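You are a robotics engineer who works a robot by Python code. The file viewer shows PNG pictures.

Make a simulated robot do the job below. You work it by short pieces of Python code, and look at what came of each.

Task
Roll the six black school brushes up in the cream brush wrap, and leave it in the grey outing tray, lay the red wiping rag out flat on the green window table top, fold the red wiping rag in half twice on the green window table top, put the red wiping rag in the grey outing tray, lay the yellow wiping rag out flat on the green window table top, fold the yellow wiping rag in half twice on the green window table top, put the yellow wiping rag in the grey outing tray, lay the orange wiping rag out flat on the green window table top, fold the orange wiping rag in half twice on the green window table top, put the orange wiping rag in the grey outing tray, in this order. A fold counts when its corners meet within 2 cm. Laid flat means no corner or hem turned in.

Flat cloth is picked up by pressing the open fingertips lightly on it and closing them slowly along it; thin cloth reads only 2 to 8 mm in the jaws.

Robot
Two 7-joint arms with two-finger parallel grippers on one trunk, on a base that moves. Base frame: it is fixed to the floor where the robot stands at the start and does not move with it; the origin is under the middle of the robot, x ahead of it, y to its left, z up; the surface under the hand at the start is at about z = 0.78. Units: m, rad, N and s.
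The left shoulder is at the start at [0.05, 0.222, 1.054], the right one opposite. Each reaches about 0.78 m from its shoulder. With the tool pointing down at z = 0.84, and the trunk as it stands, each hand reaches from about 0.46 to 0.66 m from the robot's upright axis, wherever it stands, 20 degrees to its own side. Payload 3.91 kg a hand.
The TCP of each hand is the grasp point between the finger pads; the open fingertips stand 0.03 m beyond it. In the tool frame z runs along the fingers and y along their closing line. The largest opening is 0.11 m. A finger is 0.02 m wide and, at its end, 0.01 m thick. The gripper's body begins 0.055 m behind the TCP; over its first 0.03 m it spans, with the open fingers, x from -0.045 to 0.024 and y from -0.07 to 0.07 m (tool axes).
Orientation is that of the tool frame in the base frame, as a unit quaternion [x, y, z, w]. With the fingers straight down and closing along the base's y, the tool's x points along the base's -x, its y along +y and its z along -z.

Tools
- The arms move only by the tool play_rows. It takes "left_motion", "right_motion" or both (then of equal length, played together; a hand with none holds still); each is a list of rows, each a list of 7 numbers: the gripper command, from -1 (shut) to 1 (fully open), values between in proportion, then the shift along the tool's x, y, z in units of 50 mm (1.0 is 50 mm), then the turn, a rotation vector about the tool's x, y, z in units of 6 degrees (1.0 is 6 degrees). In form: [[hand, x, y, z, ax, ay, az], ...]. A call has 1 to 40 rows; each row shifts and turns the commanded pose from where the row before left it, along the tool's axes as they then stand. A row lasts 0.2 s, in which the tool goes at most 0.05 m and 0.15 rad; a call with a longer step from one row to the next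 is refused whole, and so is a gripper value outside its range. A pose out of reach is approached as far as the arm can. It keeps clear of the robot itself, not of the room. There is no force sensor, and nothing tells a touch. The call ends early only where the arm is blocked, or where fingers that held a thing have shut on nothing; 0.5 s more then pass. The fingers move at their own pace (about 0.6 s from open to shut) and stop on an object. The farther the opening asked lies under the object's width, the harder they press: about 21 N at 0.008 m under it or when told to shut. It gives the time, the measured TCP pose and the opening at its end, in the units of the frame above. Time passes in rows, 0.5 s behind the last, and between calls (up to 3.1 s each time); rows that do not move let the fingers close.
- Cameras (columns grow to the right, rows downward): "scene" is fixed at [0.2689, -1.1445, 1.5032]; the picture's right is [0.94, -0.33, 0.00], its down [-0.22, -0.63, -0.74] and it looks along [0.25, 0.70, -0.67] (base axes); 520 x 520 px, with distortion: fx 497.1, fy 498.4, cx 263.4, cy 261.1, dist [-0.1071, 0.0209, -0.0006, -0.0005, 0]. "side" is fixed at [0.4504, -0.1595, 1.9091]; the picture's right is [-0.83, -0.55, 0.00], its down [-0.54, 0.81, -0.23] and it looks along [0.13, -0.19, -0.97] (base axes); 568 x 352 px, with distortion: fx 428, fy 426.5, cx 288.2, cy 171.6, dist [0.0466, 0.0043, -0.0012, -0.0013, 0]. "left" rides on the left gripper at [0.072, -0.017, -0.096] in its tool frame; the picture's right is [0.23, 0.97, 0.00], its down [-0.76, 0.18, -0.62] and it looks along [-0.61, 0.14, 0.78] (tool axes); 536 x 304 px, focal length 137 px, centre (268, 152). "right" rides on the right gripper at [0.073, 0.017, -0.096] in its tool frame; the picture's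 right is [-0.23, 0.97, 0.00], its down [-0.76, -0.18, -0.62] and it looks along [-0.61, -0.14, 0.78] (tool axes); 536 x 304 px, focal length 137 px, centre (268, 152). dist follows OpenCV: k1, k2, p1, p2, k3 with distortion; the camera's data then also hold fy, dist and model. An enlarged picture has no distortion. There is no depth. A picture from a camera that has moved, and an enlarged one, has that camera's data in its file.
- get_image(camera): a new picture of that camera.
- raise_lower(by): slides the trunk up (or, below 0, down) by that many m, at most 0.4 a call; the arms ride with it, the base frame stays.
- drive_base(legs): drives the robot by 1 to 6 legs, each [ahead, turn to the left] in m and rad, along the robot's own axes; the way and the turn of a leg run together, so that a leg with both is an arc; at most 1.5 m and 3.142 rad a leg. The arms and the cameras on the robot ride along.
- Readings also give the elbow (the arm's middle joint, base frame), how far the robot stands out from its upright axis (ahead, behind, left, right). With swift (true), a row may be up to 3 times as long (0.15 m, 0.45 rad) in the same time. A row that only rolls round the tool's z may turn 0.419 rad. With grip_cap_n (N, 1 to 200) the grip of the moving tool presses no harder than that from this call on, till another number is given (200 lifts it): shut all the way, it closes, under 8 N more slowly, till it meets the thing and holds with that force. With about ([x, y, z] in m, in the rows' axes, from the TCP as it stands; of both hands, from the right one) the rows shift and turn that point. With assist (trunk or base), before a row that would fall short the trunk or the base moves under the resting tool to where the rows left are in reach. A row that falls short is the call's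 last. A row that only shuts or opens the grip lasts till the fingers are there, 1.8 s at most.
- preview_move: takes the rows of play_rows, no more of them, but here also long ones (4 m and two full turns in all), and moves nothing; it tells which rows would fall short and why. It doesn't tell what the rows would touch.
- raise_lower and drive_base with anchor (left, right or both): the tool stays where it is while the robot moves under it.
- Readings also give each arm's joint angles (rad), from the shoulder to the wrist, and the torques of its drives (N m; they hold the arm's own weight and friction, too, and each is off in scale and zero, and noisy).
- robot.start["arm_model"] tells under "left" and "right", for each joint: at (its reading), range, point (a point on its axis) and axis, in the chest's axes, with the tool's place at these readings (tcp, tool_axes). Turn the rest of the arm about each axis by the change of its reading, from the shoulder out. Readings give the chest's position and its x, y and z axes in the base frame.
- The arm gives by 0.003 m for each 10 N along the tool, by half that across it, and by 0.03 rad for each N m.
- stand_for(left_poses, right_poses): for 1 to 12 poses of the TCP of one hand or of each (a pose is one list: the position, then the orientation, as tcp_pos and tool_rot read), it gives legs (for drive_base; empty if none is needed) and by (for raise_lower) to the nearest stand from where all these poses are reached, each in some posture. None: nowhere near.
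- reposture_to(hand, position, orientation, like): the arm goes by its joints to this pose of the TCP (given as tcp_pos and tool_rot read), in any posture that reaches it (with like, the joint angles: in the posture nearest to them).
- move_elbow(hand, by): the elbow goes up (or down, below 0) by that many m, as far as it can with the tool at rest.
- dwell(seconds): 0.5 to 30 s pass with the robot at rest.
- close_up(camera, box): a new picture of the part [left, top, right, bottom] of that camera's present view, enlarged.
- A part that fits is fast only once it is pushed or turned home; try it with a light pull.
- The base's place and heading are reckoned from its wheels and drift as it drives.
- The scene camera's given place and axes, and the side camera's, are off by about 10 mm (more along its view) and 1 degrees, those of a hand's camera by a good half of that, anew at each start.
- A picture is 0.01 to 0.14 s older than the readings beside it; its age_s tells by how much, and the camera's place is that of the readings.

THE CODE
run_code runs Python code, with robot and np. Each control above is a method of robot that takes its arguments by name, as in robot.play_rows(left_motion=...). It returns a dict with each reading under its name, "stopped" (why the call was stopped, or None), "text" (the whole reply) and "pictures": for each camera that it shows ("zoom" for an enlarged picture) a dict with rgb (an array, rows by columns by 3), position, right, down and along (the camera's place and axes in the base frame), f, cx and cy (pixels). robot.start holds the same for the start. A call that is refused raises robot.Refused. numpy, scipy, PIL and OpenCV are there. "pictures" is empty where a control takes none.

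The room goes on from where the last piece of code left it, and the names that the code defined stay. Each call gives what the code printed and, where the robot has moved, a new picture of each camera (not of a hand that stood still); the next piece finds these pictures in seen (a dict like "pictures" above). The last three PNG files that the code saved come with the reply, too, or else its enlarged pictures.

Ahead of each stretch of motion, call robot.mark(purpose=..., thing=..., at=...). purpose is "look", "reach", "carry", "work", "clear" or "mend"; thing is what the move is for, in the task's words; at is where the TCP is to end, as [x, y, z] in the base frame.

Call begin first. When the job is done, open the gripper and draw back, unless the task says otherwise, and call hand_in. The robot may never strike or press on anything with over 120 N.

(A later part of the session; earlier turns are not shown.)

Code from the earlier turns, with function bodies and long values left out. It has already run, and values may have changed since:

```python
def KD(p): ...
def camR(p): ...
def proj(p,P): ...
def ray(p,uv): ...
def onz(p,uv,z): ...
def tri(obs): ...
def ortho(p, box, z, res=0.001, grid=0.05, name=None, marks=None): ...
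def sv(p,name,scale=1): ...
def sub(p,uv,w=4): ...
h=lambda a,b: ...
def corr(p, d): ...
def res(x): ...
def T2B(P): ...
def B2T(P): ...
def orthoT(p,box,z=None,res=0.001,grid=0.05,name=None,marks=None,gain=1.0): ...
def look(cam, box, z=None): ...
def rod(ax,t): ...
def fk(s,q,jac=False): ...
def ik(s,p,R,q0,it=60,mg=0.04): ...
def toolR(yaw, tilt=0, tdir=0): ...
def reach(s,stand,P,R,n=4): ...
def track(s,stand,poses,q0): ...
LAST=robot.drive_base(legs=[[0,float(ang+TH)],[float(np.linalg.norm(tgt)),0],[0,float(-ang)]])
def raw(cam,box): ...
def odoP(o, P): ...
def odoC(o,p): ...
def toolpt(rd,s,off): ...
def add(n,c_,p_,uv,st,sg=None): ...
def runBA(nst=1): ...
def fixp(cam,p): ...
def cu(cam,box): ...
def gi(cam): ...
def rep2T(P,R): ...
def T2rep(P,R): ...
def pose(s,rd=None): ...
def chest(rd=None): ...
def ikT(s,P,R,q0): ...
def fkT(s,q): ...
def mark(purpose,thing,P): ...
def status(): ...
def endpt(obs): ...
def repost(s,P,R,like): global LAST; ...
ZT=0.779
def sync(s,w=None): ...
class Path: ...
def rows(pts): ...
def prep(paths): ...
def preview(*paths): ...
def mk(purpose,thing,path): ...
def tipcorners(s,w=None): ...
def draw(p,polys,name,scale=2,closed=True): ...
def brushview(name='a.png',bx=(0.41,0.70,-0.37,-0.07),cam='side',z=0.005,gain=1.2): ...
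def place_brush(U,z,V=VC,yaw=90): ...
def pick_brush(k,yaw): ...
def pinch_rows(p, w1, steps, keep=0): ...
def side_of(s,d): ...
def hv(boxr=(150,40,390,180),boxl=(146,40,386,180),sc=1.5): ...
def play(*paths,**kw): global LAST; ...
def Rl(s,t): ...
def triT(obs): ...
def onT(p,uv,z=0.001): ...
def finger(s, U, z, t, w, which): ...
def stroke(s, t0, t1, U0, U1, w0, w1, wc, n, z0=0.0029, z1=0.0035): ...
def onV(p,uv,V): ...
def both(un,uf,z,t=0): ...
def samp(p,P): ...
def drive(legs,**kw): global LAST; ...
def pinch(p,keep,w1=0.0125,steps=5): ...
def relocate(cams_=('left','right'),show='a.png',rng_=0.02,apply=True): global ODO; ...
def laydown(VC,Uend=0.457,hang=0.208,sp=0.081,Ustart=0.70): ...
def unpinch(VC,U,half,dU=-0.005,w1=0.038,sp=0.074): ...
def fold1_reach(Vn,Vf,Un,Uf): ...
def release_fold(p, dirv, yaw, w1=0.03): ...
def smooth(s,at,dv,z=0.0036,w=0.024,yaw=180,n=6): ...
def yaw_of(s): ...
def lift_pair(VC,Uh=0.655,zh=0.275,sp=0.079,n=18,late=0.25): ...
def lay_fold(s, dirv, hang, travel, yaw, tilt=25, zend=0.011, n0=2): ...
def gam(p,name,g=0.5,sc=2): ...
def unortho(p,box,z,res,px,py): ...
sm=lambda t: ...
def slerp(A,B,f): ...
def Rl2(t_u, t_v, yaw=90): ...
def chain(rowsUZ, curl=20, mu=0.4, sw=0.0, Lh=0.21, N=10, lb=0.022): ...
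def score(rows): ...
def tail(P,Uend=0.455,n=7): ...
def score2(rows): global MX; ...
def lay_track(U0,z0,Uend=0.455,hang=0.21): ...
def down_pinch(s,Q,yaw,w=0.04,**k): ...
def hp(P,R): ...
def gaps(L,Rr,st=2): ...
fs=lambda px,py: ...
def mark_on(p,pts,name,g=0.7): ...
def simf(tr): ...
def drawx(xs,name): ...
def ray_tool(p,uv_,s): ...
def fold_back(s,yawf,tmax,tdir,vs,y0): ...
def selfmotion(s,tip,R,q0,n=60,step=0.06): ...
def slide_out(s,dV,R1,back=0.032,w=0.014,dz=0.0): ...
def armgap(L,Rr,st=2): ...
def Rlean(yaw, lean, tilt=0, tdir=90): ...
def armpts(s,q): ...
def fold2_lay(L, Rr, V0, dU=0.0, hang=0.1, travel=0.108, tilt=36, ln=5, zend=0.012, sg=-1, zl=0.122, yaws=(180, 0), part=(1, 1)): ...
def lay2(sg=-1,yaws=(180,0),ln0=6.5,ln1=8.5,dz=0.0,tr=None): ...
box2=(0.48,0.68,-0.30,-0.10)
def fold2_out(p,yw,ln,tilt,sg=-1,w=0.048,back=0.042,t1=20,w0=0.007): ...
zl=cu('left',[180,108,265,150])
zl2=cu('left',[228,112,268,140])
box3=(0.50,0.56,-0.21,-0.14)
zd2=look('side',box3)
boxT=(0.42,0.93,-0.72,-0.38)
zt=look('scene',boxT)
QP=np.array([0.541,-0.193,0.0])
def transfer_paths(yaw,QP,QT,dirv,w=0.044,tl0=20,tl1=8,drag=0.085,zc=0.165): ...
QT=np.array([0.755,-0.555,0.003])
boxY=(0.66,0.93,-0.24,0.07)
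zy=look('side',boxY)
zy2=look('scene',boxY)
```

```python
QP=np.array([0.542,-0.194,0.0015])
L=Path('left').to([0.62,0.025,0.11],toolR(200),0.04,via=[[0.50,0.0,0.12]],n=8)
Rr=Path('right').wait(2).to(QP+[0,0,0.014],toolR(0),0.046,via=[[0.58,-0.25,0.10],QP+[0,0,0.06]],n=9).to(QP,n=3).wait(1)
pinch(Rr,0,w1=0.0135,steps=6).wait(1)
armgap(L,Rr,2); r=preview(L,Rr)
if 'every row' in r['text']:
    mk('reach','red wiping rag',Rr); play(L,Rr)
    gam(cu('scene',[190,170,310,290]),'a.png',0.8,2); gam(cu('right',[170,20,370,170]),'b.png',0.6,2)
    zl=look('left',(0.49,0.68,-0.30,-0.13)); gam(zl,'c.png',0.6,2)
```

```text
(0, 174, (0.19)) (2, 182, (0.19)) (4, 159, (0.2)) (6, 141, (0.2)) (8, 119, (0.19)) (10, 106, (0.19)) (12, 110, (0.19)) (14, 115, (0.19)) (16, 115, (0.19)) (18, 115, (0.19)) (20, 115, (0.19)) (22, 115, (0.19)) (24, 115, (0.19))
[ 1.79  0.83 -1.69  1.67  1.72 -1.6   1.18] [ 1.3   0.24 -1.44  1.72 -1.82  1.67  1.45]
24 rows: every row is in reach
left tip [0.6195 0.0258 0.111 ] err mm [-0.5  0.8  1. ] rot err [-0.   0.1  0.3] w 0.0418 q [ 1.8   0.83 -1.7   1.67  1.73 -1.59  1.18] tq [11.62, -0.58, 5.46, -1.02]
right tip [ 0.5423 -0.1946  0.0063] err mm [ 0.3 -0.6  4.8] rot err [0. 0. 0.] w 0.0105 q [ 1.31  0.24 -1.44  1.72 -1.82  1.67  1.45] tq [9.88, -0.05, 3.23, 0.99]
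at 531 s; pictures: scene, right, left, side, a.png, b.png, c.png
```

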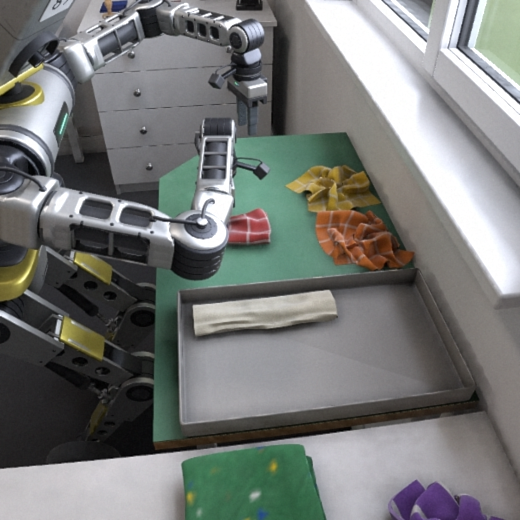

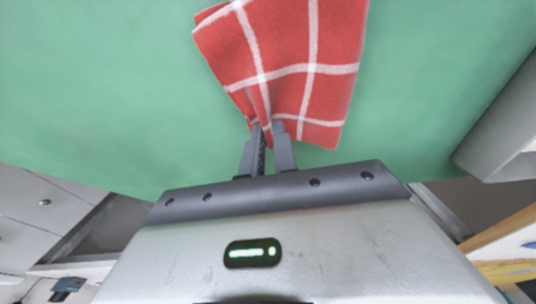

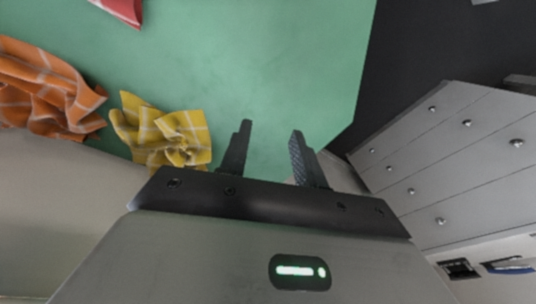

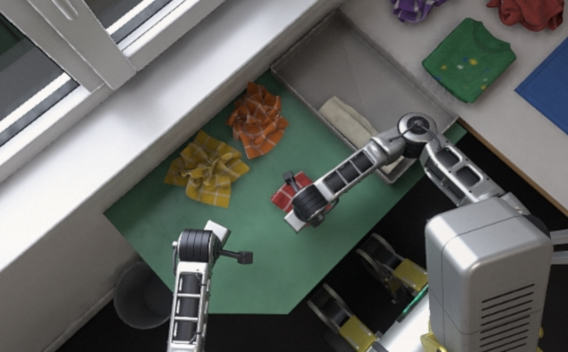

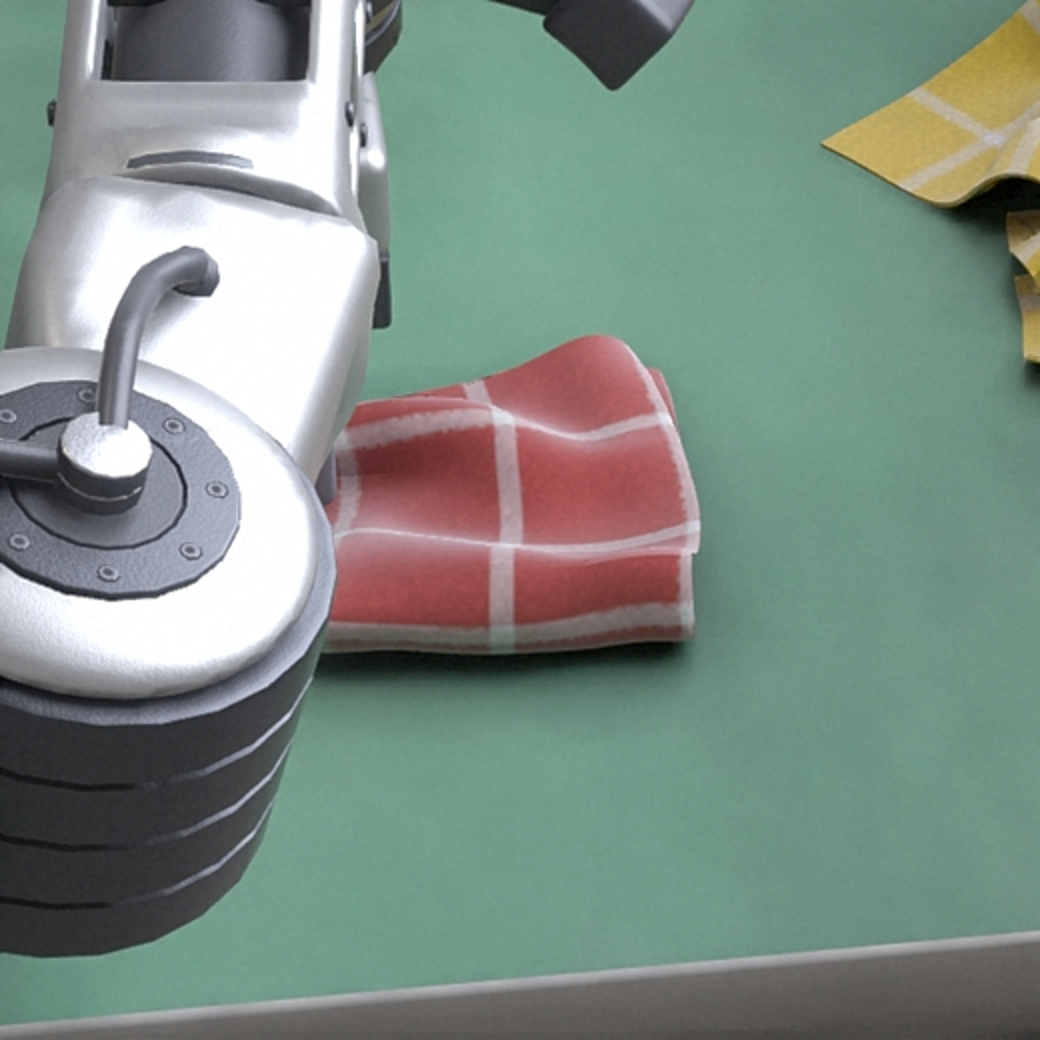

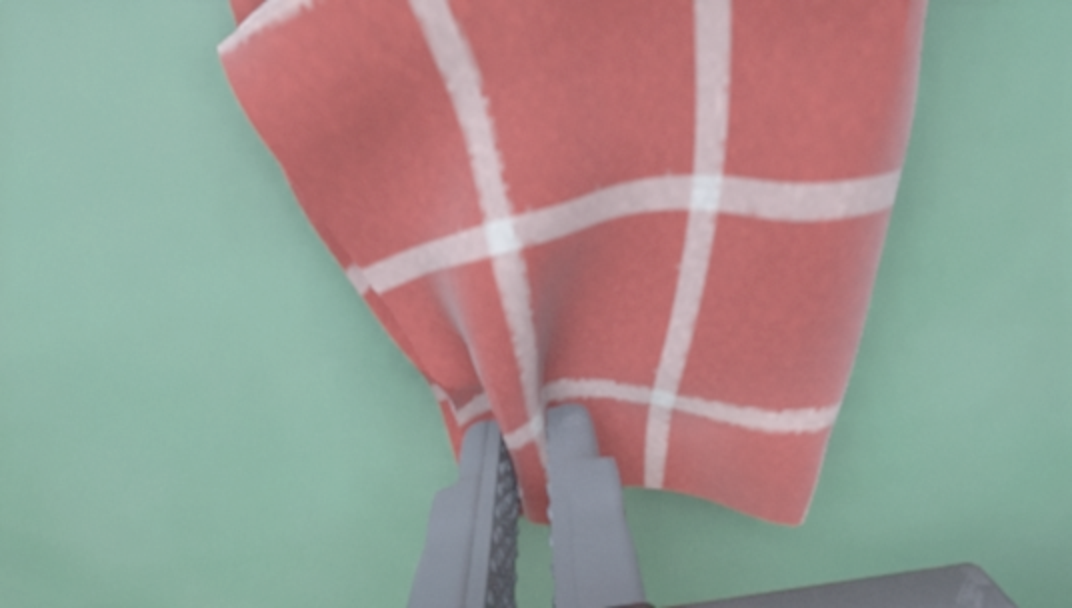

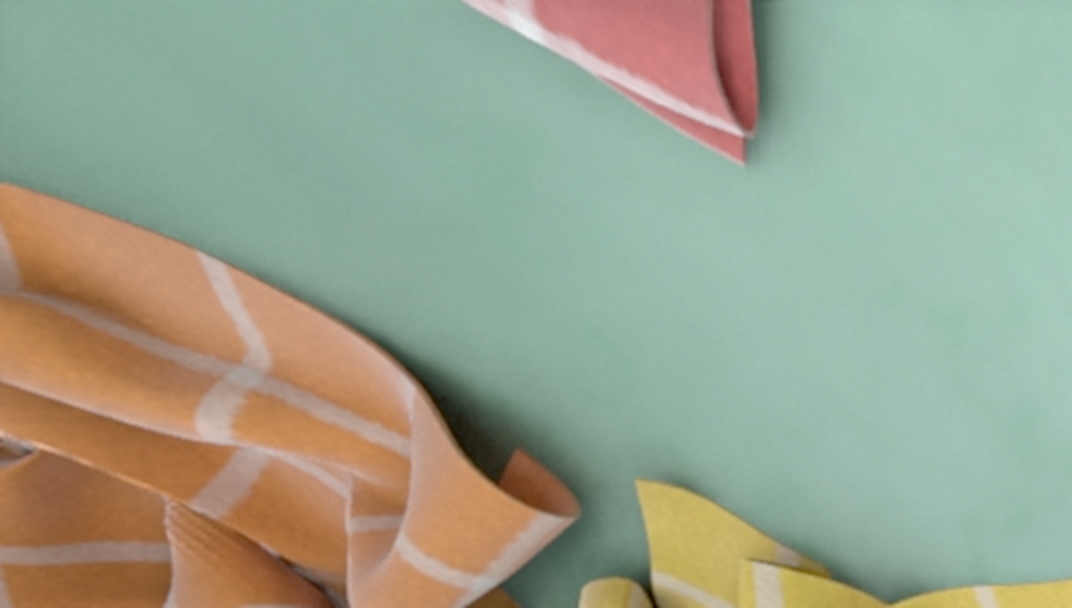

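```python
Rr=Path('right').to(QP+[0.008,-0.008,0.05],toolR(0,4,0),via=[QP+[0,0,0.03]],n=5)
mk('carry','red wiping rag',Rr); play(Rr)
gam(cu('scene',[190,170,310,290]),'a.png',0.8,2); gam(cu('right',[170,20,370,170]),'b.png',0.6,2)
zd=look('side',box2); gam(zd,'c.png',0.7,2)
```

```text
right tip [ 0.5498 -0.2026  0.0522] err mm [-0.2 -0.6  0.7] rot err [-0.3  0.1 -0. ] w 0.0096 q [ 1.39  0.26 -1.39  1.78 -1.78  1.74  1.48] tq [13.32, -0.47, 6.06, 1.11]
at 532 s; pictures: scene, right, side, a.png, b.png, c.png
```

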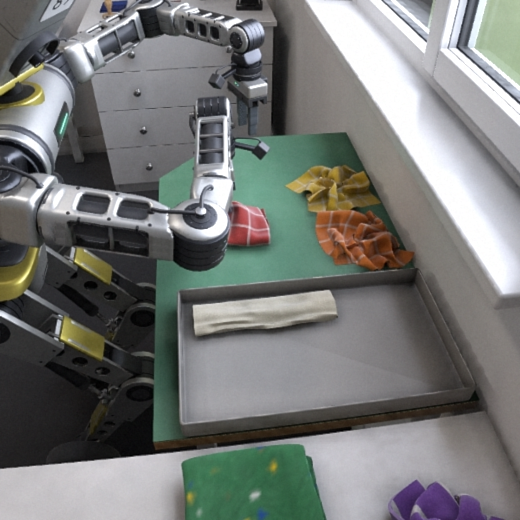

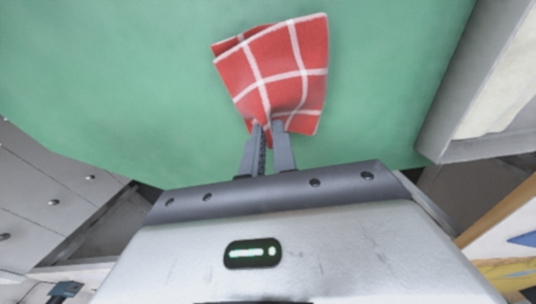

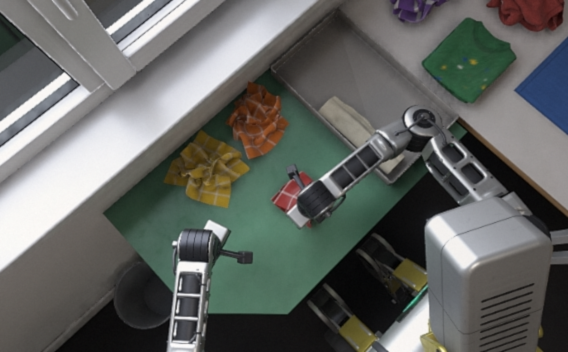

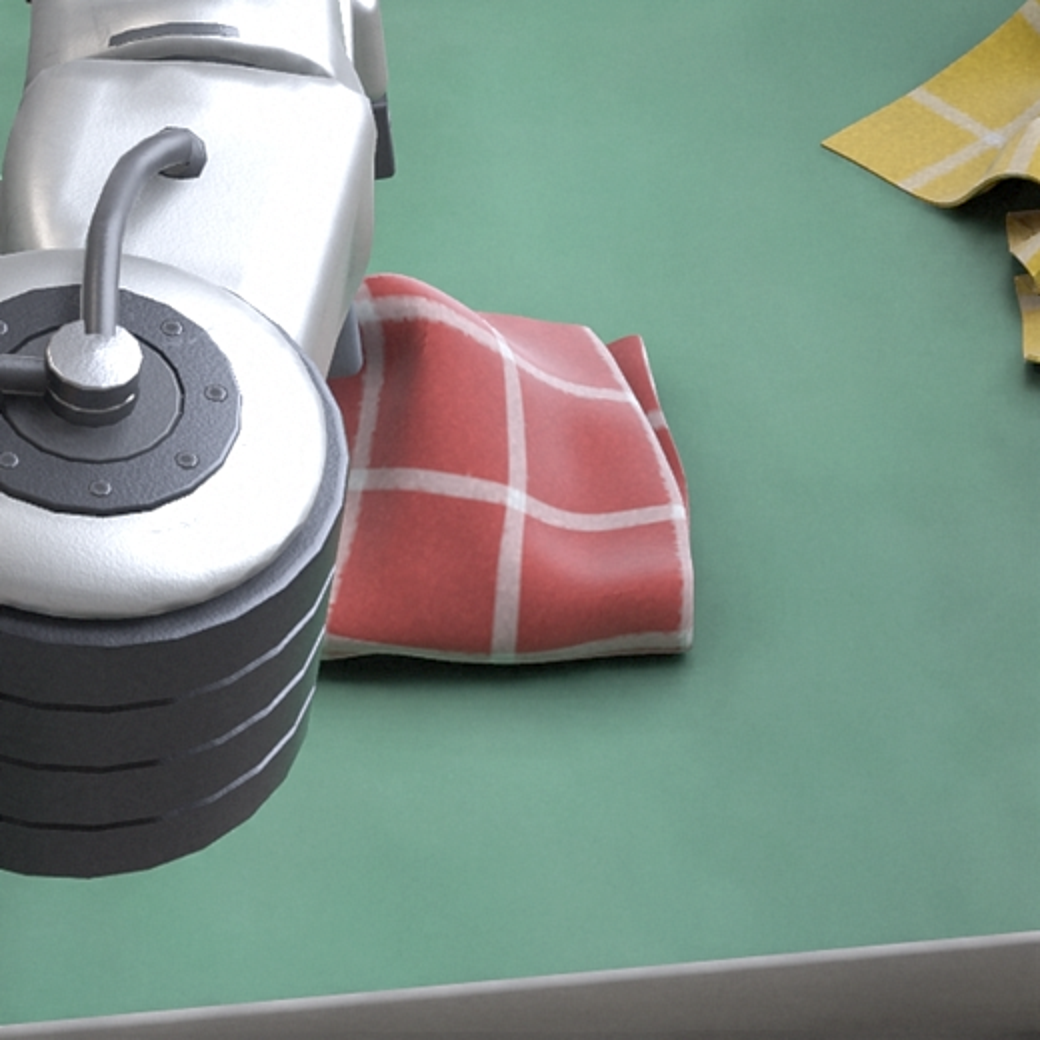

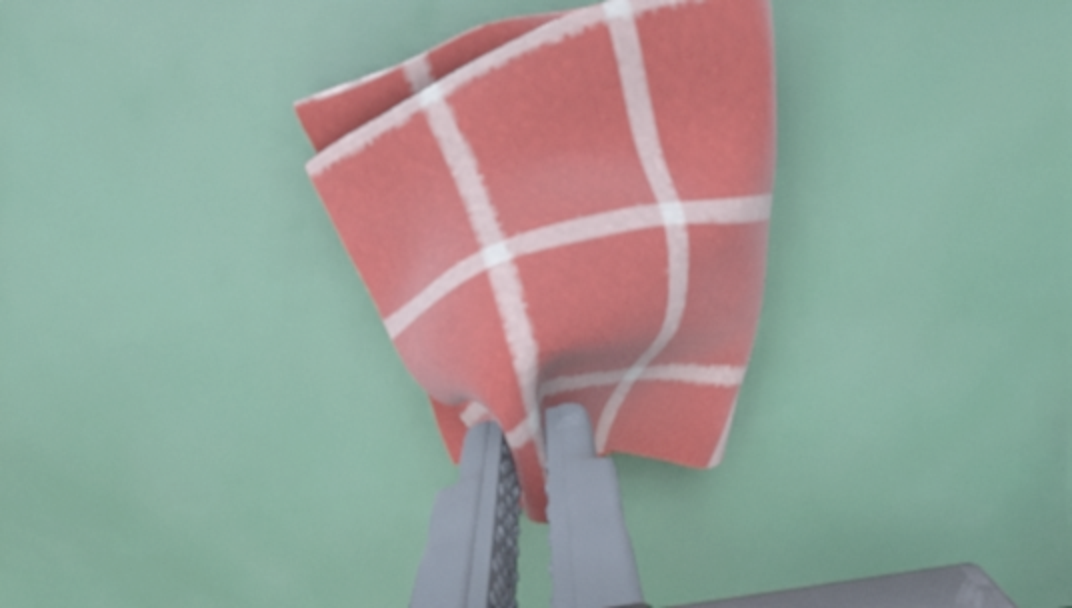

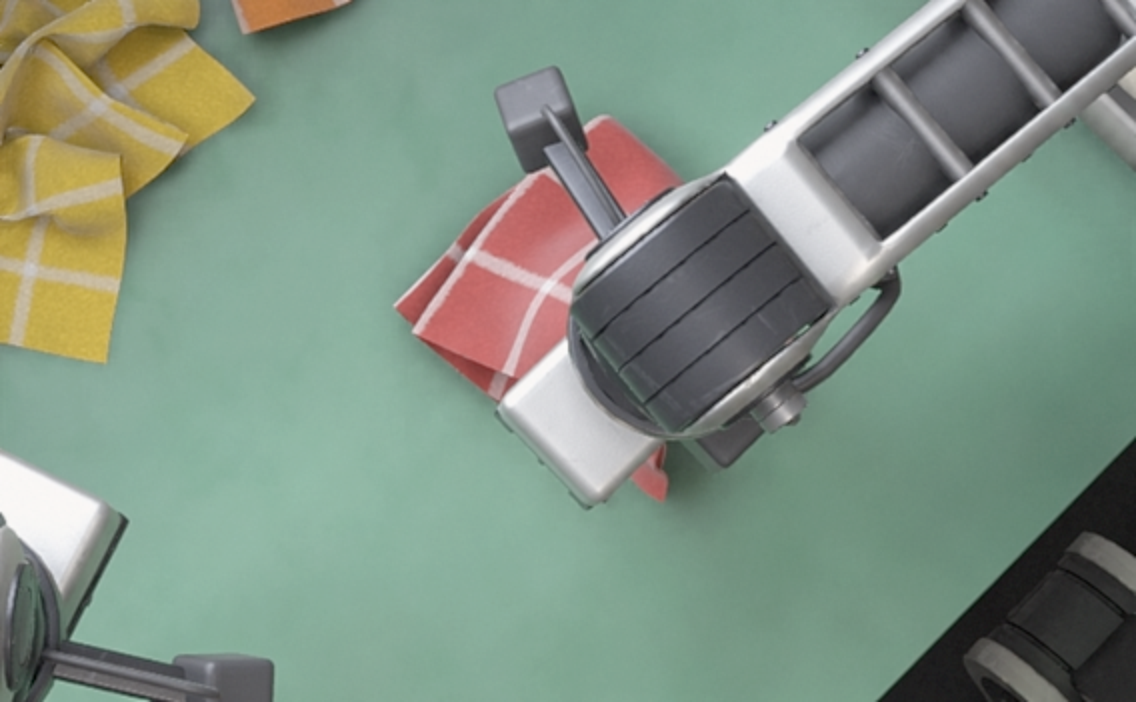

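```python
zr=cu('right',[170,20,370,170])
print(triT([(zd,h(665,497)),(zr,h(457,462))]))
print(onT(zd,h(665,497),0.004),onT(zr,h(457,462),0.004))
gam(cu('right',[235,105,285,155]),'a.png',0.6,2)
zd3=look('side',(0.49,0.55,-0.20,-0.14)); gam(zd3,'b.png',0.7,2)
gam(cu('left',[40,0,200,70]),'c.png',0.6,2)
```

```text
(array([ 0.5166, -0.1754, -0.0019]), array([0.0119, 0.0119]))
[ 0.5092 -0.1842  0.004 ] [ 0.5269 -0.1678  0.004 ]
at 532 s; pictures: a.png, b.png, c.png
```

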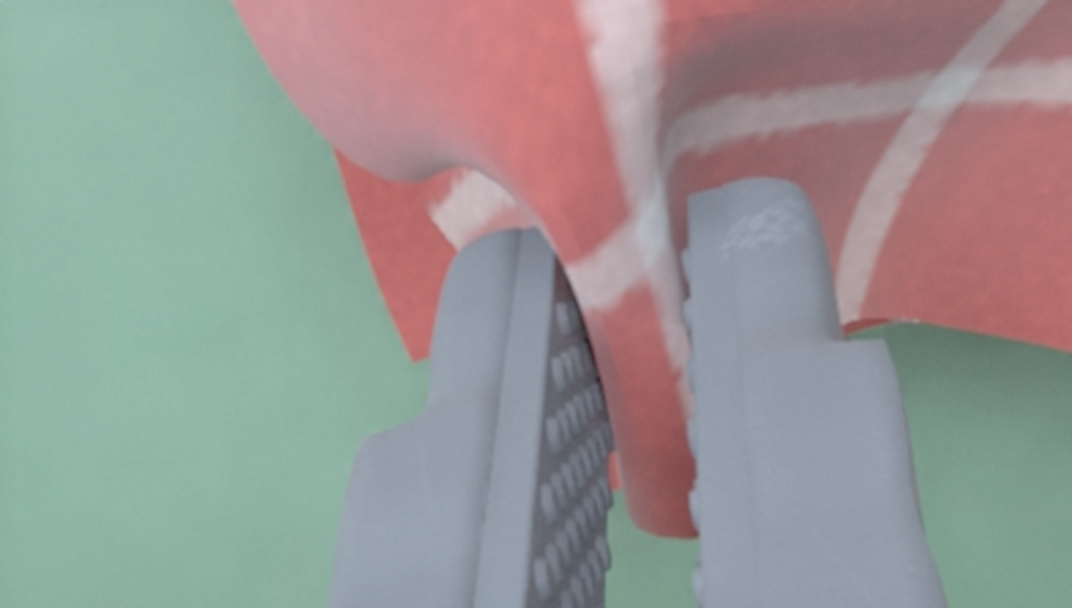

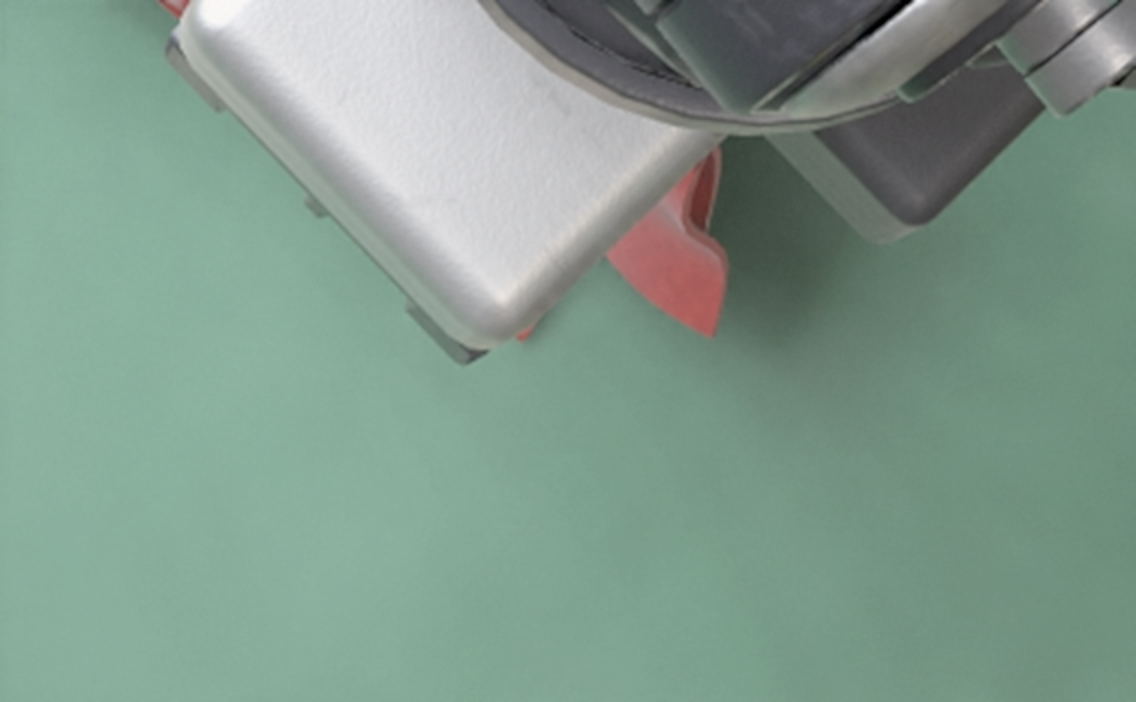

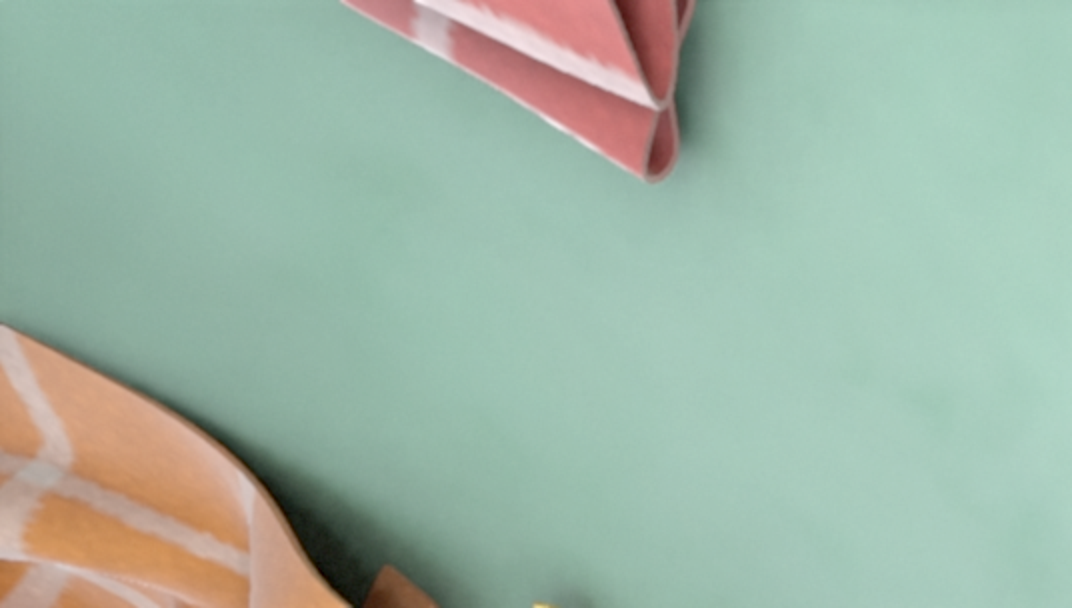

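```python
zr4=cu('right',[235,105,285,155])
print(triT([(zd3,h(522,341)),(zr4,h(415,361))]))
print(triT([(zd3,h(712,336)),(zr4,h(615,490))]))
zd4=look('side',(0.54,0.66,-0.20,-0.13)); gam(zd4,'a.png',0.7,2)
gam(cu('scene',[225,195,285,255]),'b.png',0.7,2)
```

```text
(array([ 0.524 , -0.1657,  0.    ]), array([0.0001, 0.0001]))
(array([ 0.507 , -0.1846,  0.0094]), array([0.0033, 0.0033]))
at 532 s; pictures: a.png, b.png
```

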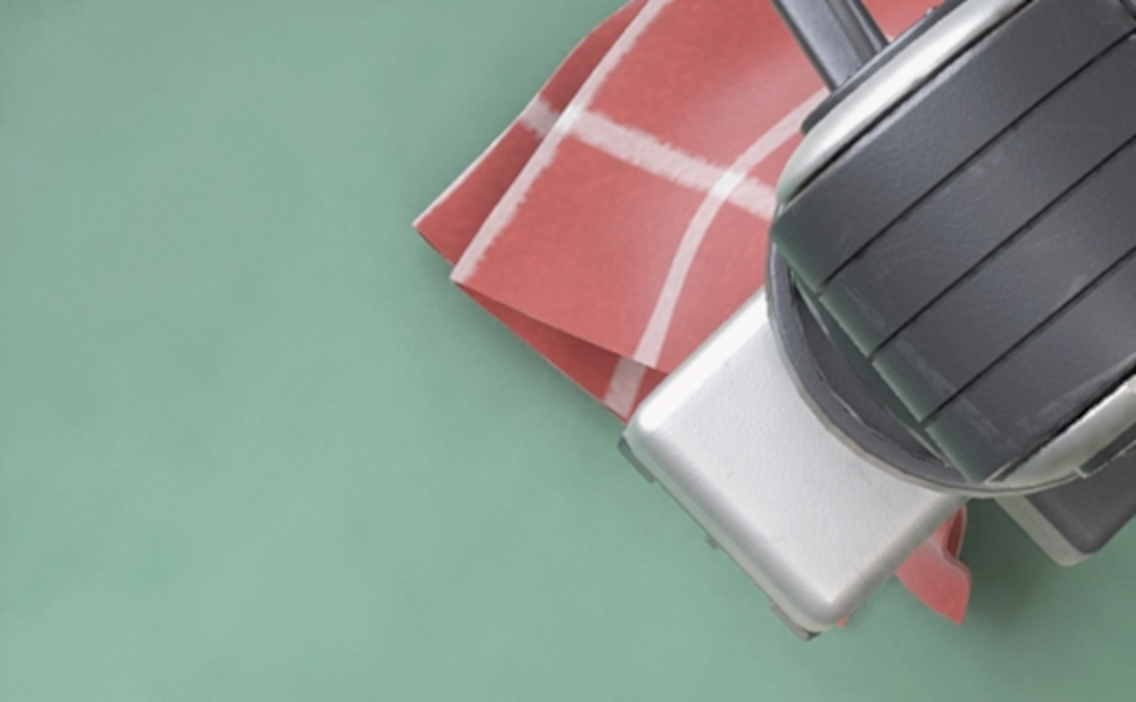

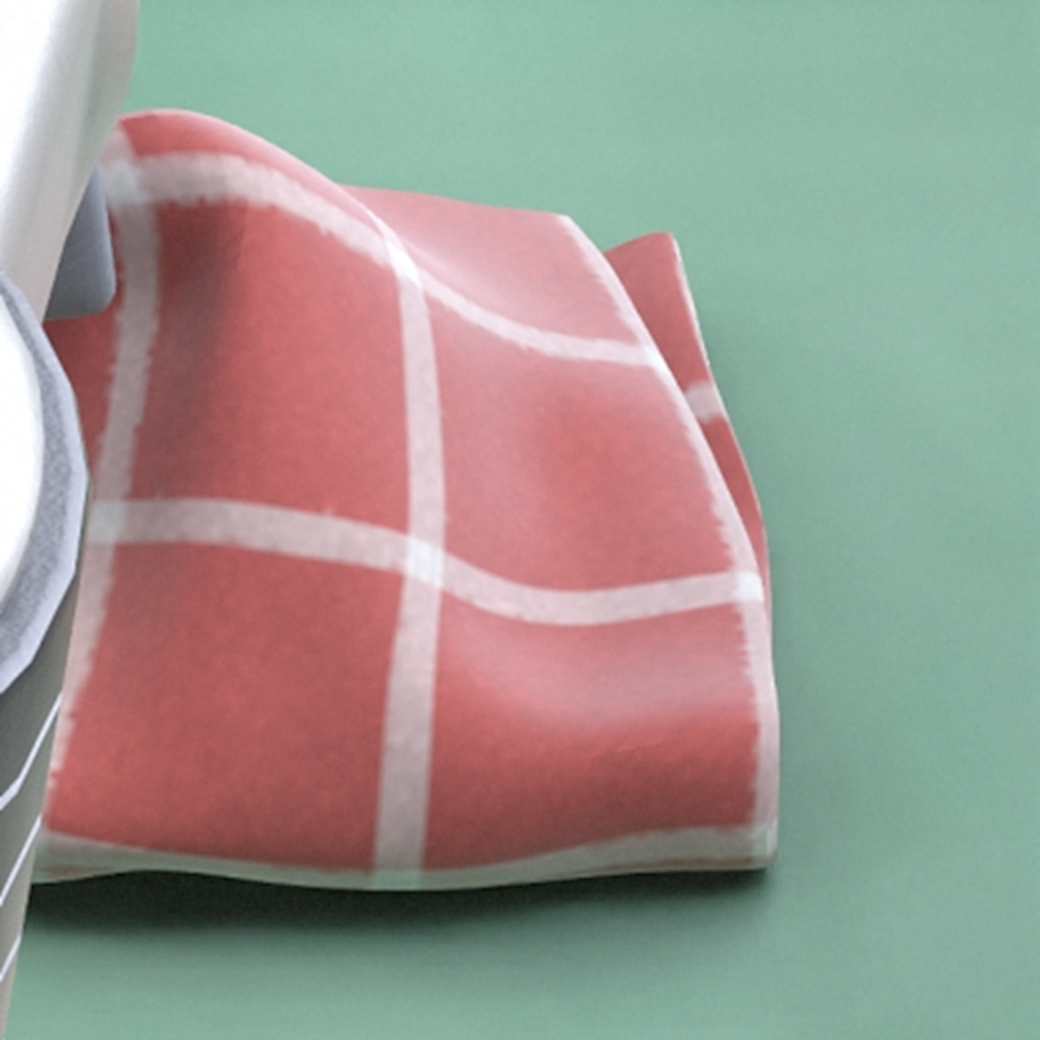

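```python
for z_ in(0.005,0.012,0.02):
    print(z_,'near fold end',onT(zr,h(714,466),z_).round(4),'mid',onT(zr,h(742,376),z_).round(4),onT(zr,h(771,205),z_).round(4))
zs=cu('scene',[225,195,285,255]); zrf=cu('right',[200,0,345,145])
gam(zrf,'a.png',0.7,2)
print('stripe2 at fold',triT([(zs,h(400,880)),(zr,h(771,205))]))
print('stripe1 at fold',triT([(zs,h(45,870)),(zr,h(742,376))]))
print('far-left top',triT([(zd4,h(455,279)),(zr,h(308,168))]),'far-left bottom',triT([(zd4,h(413,224)),(zr,h(295,104))]))
print('B x stripe2',triT([(zs,h(423,562)),(zr,h(673,213))]),'A x stripe2',triT([(zs,h(403,266)),(zr,h(496,254))]))
```

```text
0.005 near fold end [ 0.5055 -0.2603  0.005 ] mid [ 0.5378 -0.2707  0.005 ] [ 0.5864 -0.2791  0.005 ]
0.012 near fold end [ 0.5096 -0.2587  0.012 ] mid [ 0.5406 -0.2686  0.012 ] [ 0.5874 -0.2767  0.012 ]
0.02 near fold end [ 0.5143 -0.2569  0.02  ] mid [ 0.5439 -0.2663  0.02  ] [ 0.5886 -0.2741  0.02  ]
stripe2 at fold (array([ 0.5874, -0.2772,  0.0107]), array([0.0002, 0.0002]))
stripe1 at fold (array([ 0.5432, -0.2694,  0.0114]), array([0.0027, 0.0027]))
far-left top (array([ 0.6228, -0.1571,  0.0133]), array([0.0004, 0.0004])) far-left bottom (array([ 0.6364, -0.1589,  0.0107]), array([0.0003, 0.0003]))
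B x stripe2 (array([ 0.5941, -0.2465,  0.0341]), array([0., 0.])) A x stripe2 (array([ 0.5964, -0.2037,  0.0458]), array([0., 0.]))
at 532 s; pictures: a.png
```

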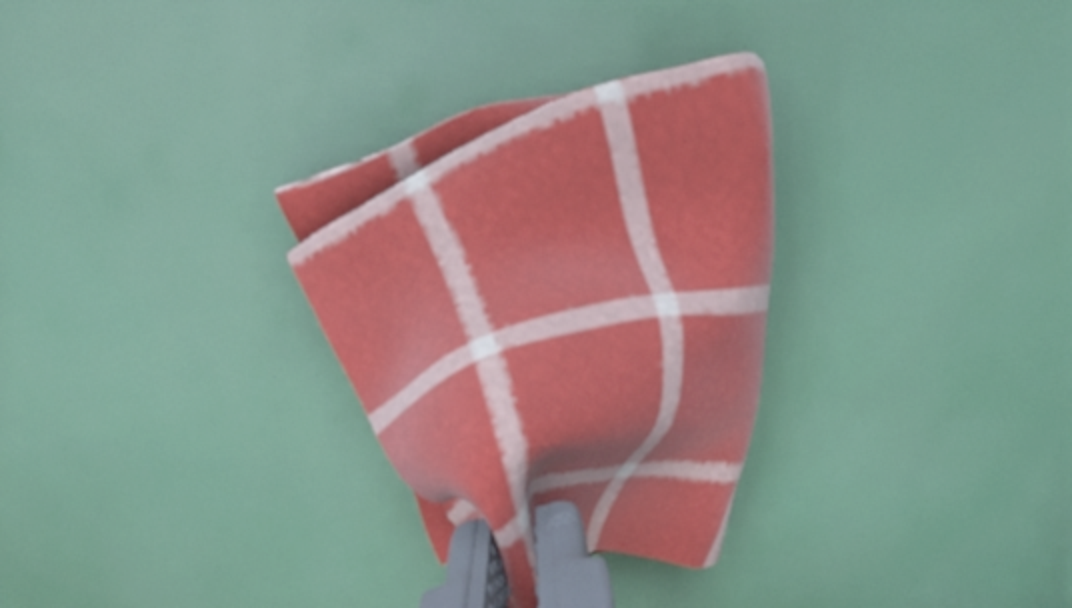

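```python
Rt=toolR(0,1.3,90); Vt=-0.198
Rr=Path('right').to([0.541,Vt,0.008],Rt,via=[[0.542,Vt,0.035]],n=6).to([0.541,Vt,0.0035],n=1).wait(1)
for k in range(1,8):
    f=k/7; w=0.0135+(0.047-0.0135)*f; Rr.add([0.541,Vt+0.005*f,0.0035],Rt,w)
Rr.wait(1).to([0.53,-0.205,0.075],toolR(0),0.07,via=[[0.541,Vt+0.005,0.05]],n=5,wt=(0.4,1))
mk('mend','red wiping rag',Rr); play(Rr)
zr=cu('right',[190,20,350,150]); gam(zr,'a.png',0.7,2); orthoT(zr,box2,z=ZT+0.008,res=0.00025,grid=0.02,name='b.png')
gam(cu('scene',[210,185,300,275]),'c.png',0.8,2)
```

```text
right tip [ 0.5301 -0.2062  0.0754] err mm [ 0.1 -1.2  0.4] rot err [-0.2  0.1  0.1] w 0.0698 q [ 1.47  0.28 -1.4   1.8  -1.63  1.74  1.52] tq [12.79, 0.47, 6.43, 1.08]
at 537 s; pictures: scene, right, side, a.png, b.png, c.png
```

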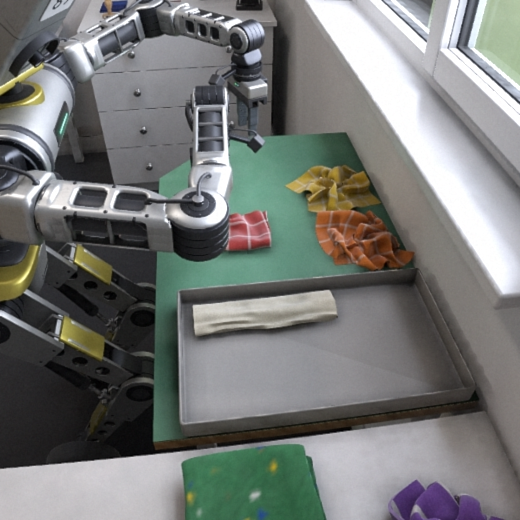

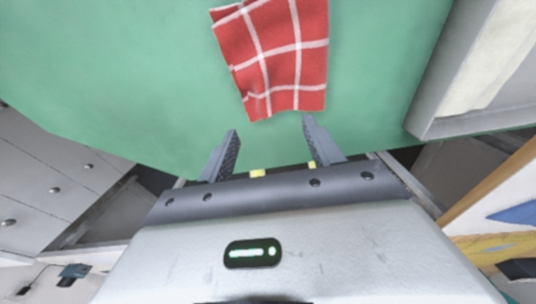

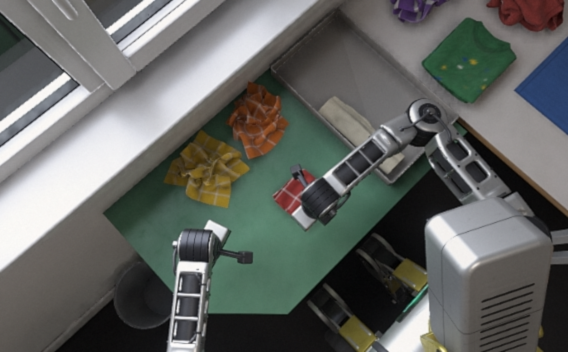

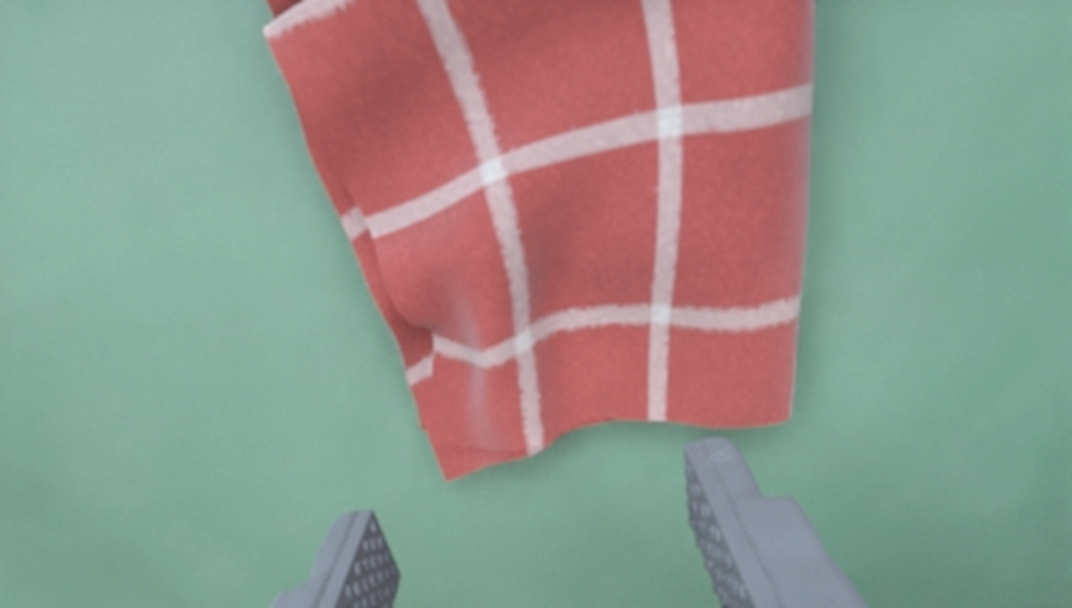

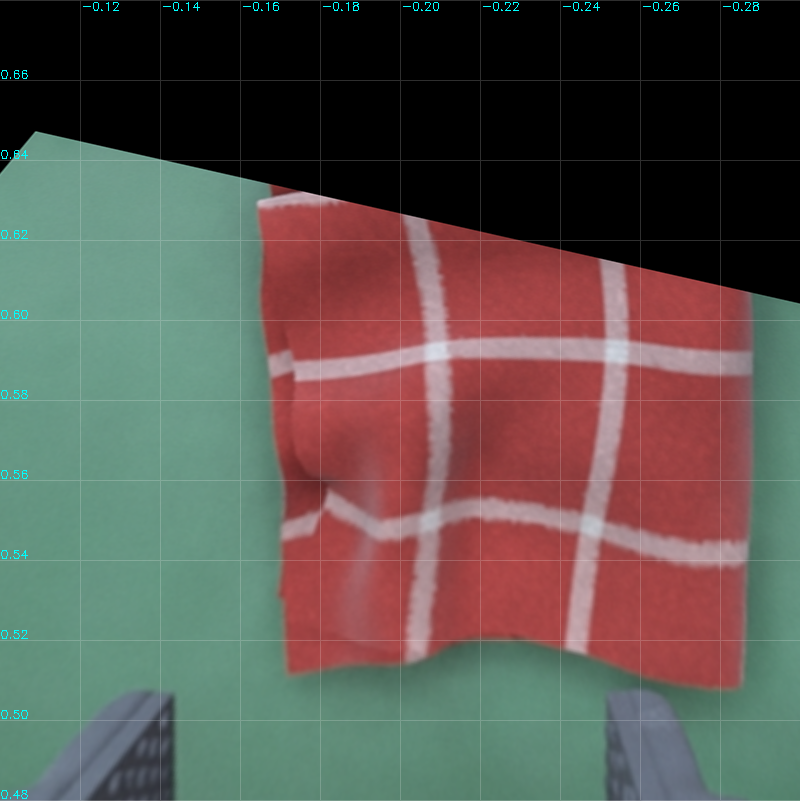

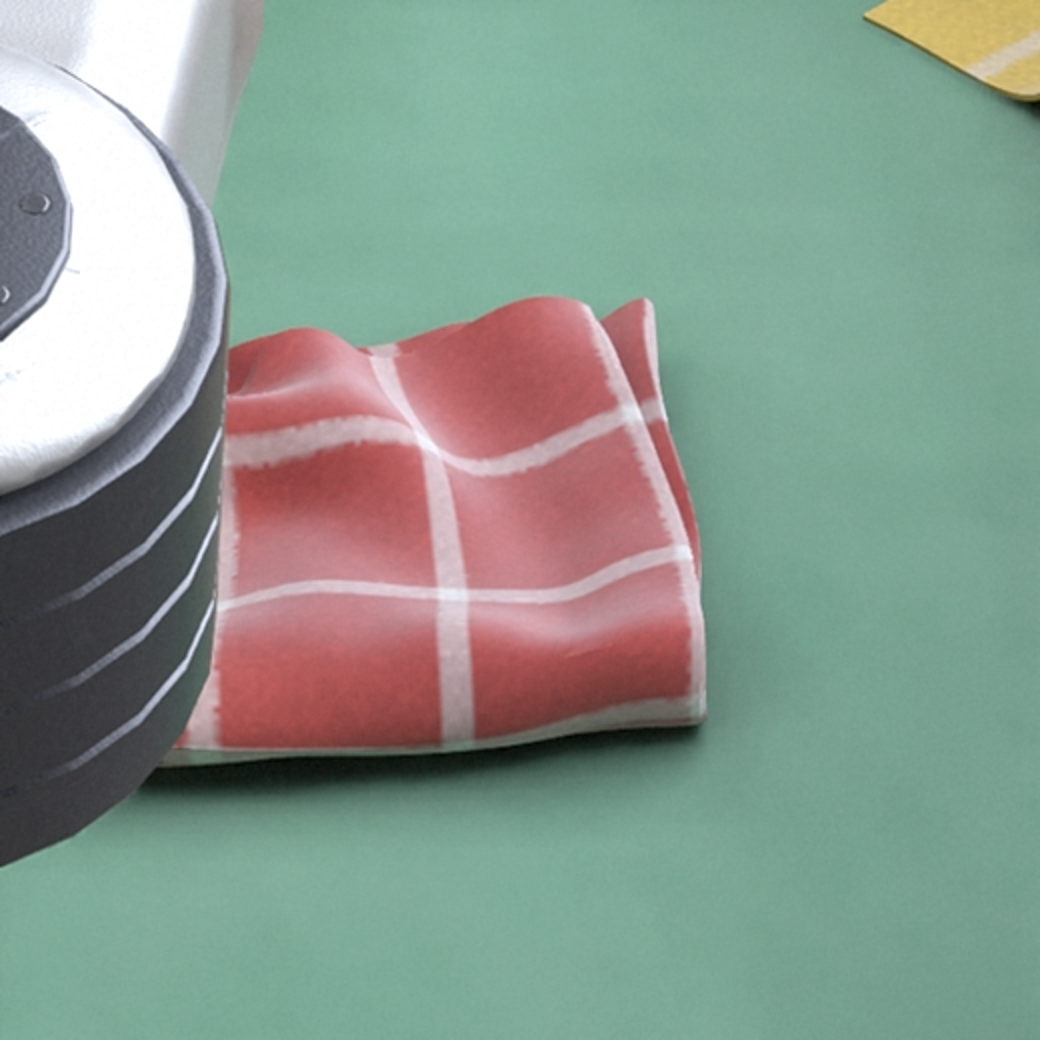

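```python
zr=cu('right',[232,85,287,130]); gam(zr,'a.png',0.7,2)
box3=(0.50,0.57,-0.23,-0.15); orthoT(zr,box3,z=ZT+0.006,res=0.0001,grid=0.01,name='b.png',gain=1.4)
zd=look('side',(0.50,0.56,-0.21,-0.15)); gam(zd,'c.png',0.7,2)
```

```text
at 537 s; pictures: a.png, b.png, c.png
```

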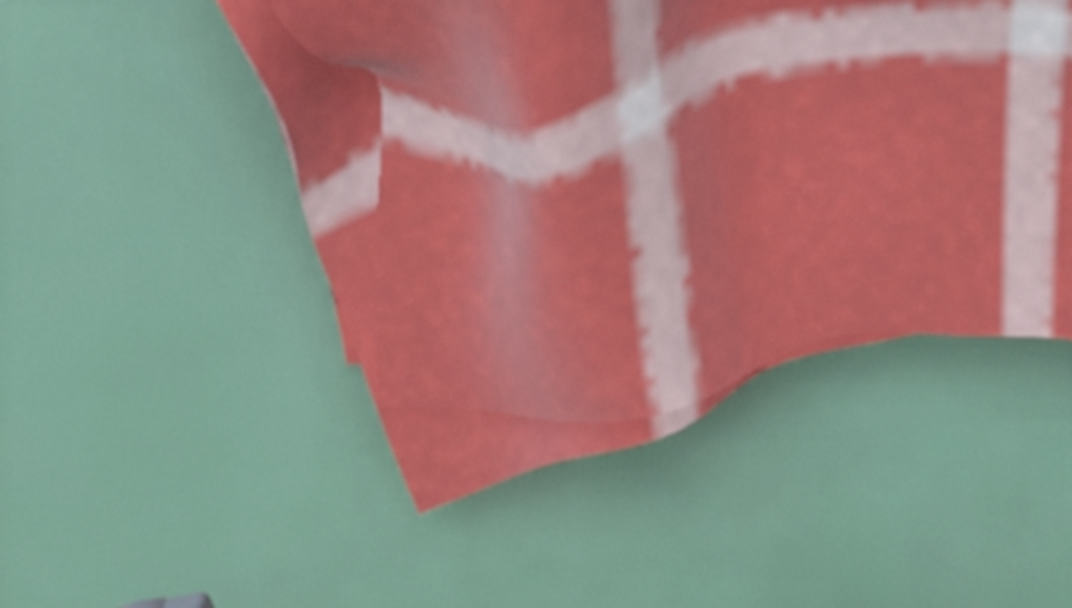

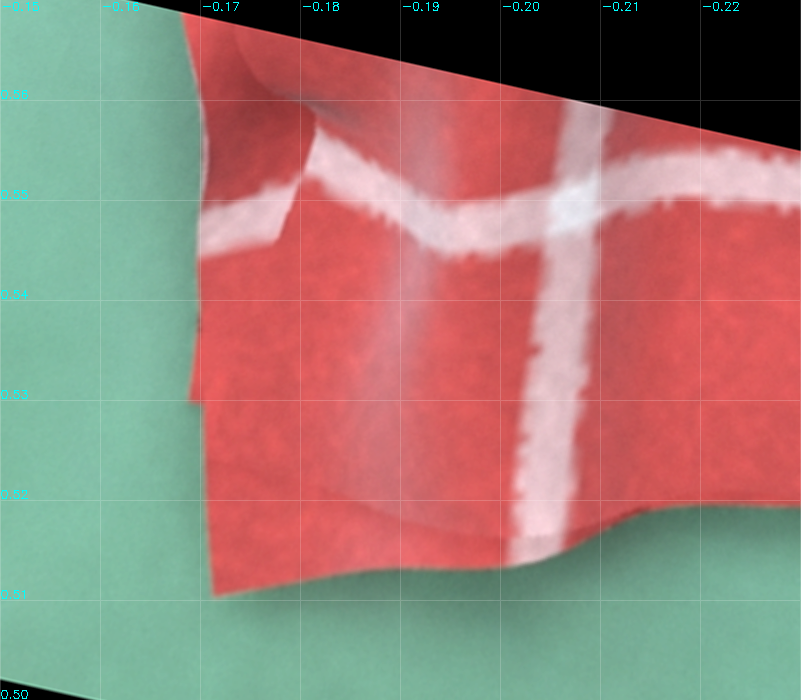

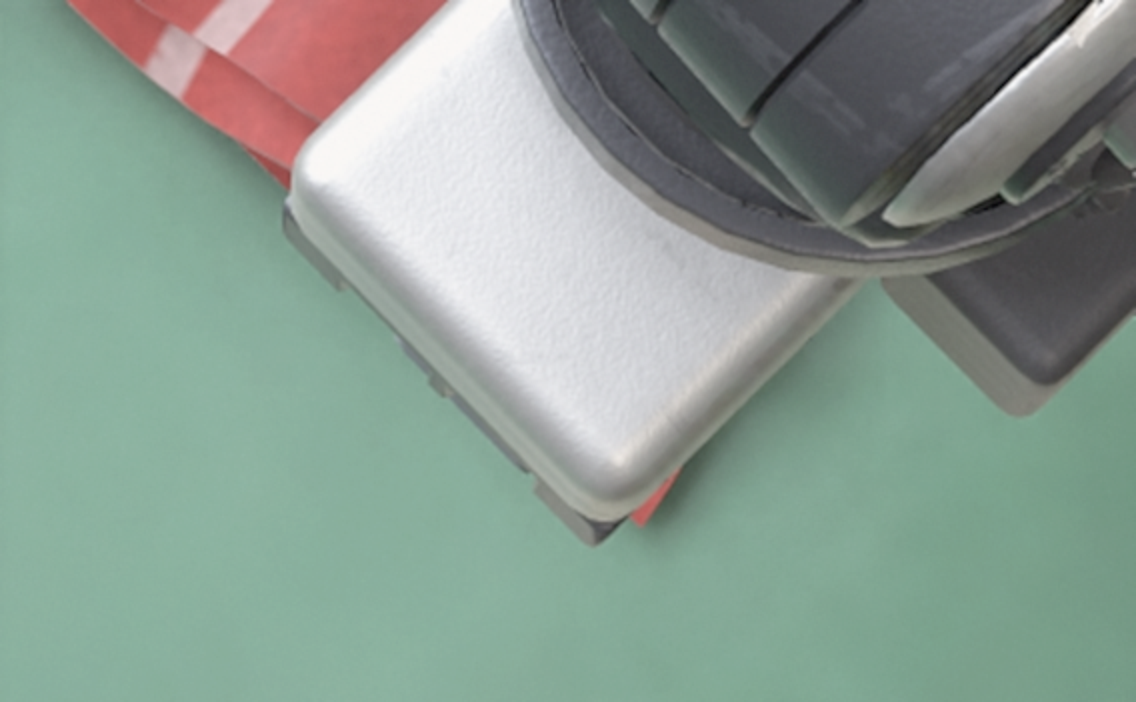

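```python
QP=np.array([0.533,-0.202,0.003])
Rr=Path('right').to(QP+[0,0,0.016],toolR(0),0.044,n=4,ease=False,wt=(0,0.7)).to(QP,n=3).wait(1)
pinch(Rr,0,w1=0.0135,steps=6)
Rr.to(QP+[0.003,0,0.024],n=3)
mk('mend','red wiping rag',Rr); play(Rr)
zr=cu('right',[170,0,370,170]); gam(zr,'a.png',0.7,2); zr4=cu('right',[235,105,285,155]); gam(zr4,'b.png',0.6,2)
zd=look('side',(0.49,0.56,-0.22,-0.15)); gam(zd,'c.png',0.7,2)
```

```text
right tip [ 0.536  -0.2023  0.0275] err mm [-0.  -0.3  0.5] rot err [ 0.  -0.1  0.1] w 0.0093 q [ 1.39  0.28 -1.47  1.78 -1.73  1.66  1.49] tq [13.11, -0.79, 6.4, 0.91]
at 541 s; pictures: scene, right, side, a.png, b.png, c.png
```

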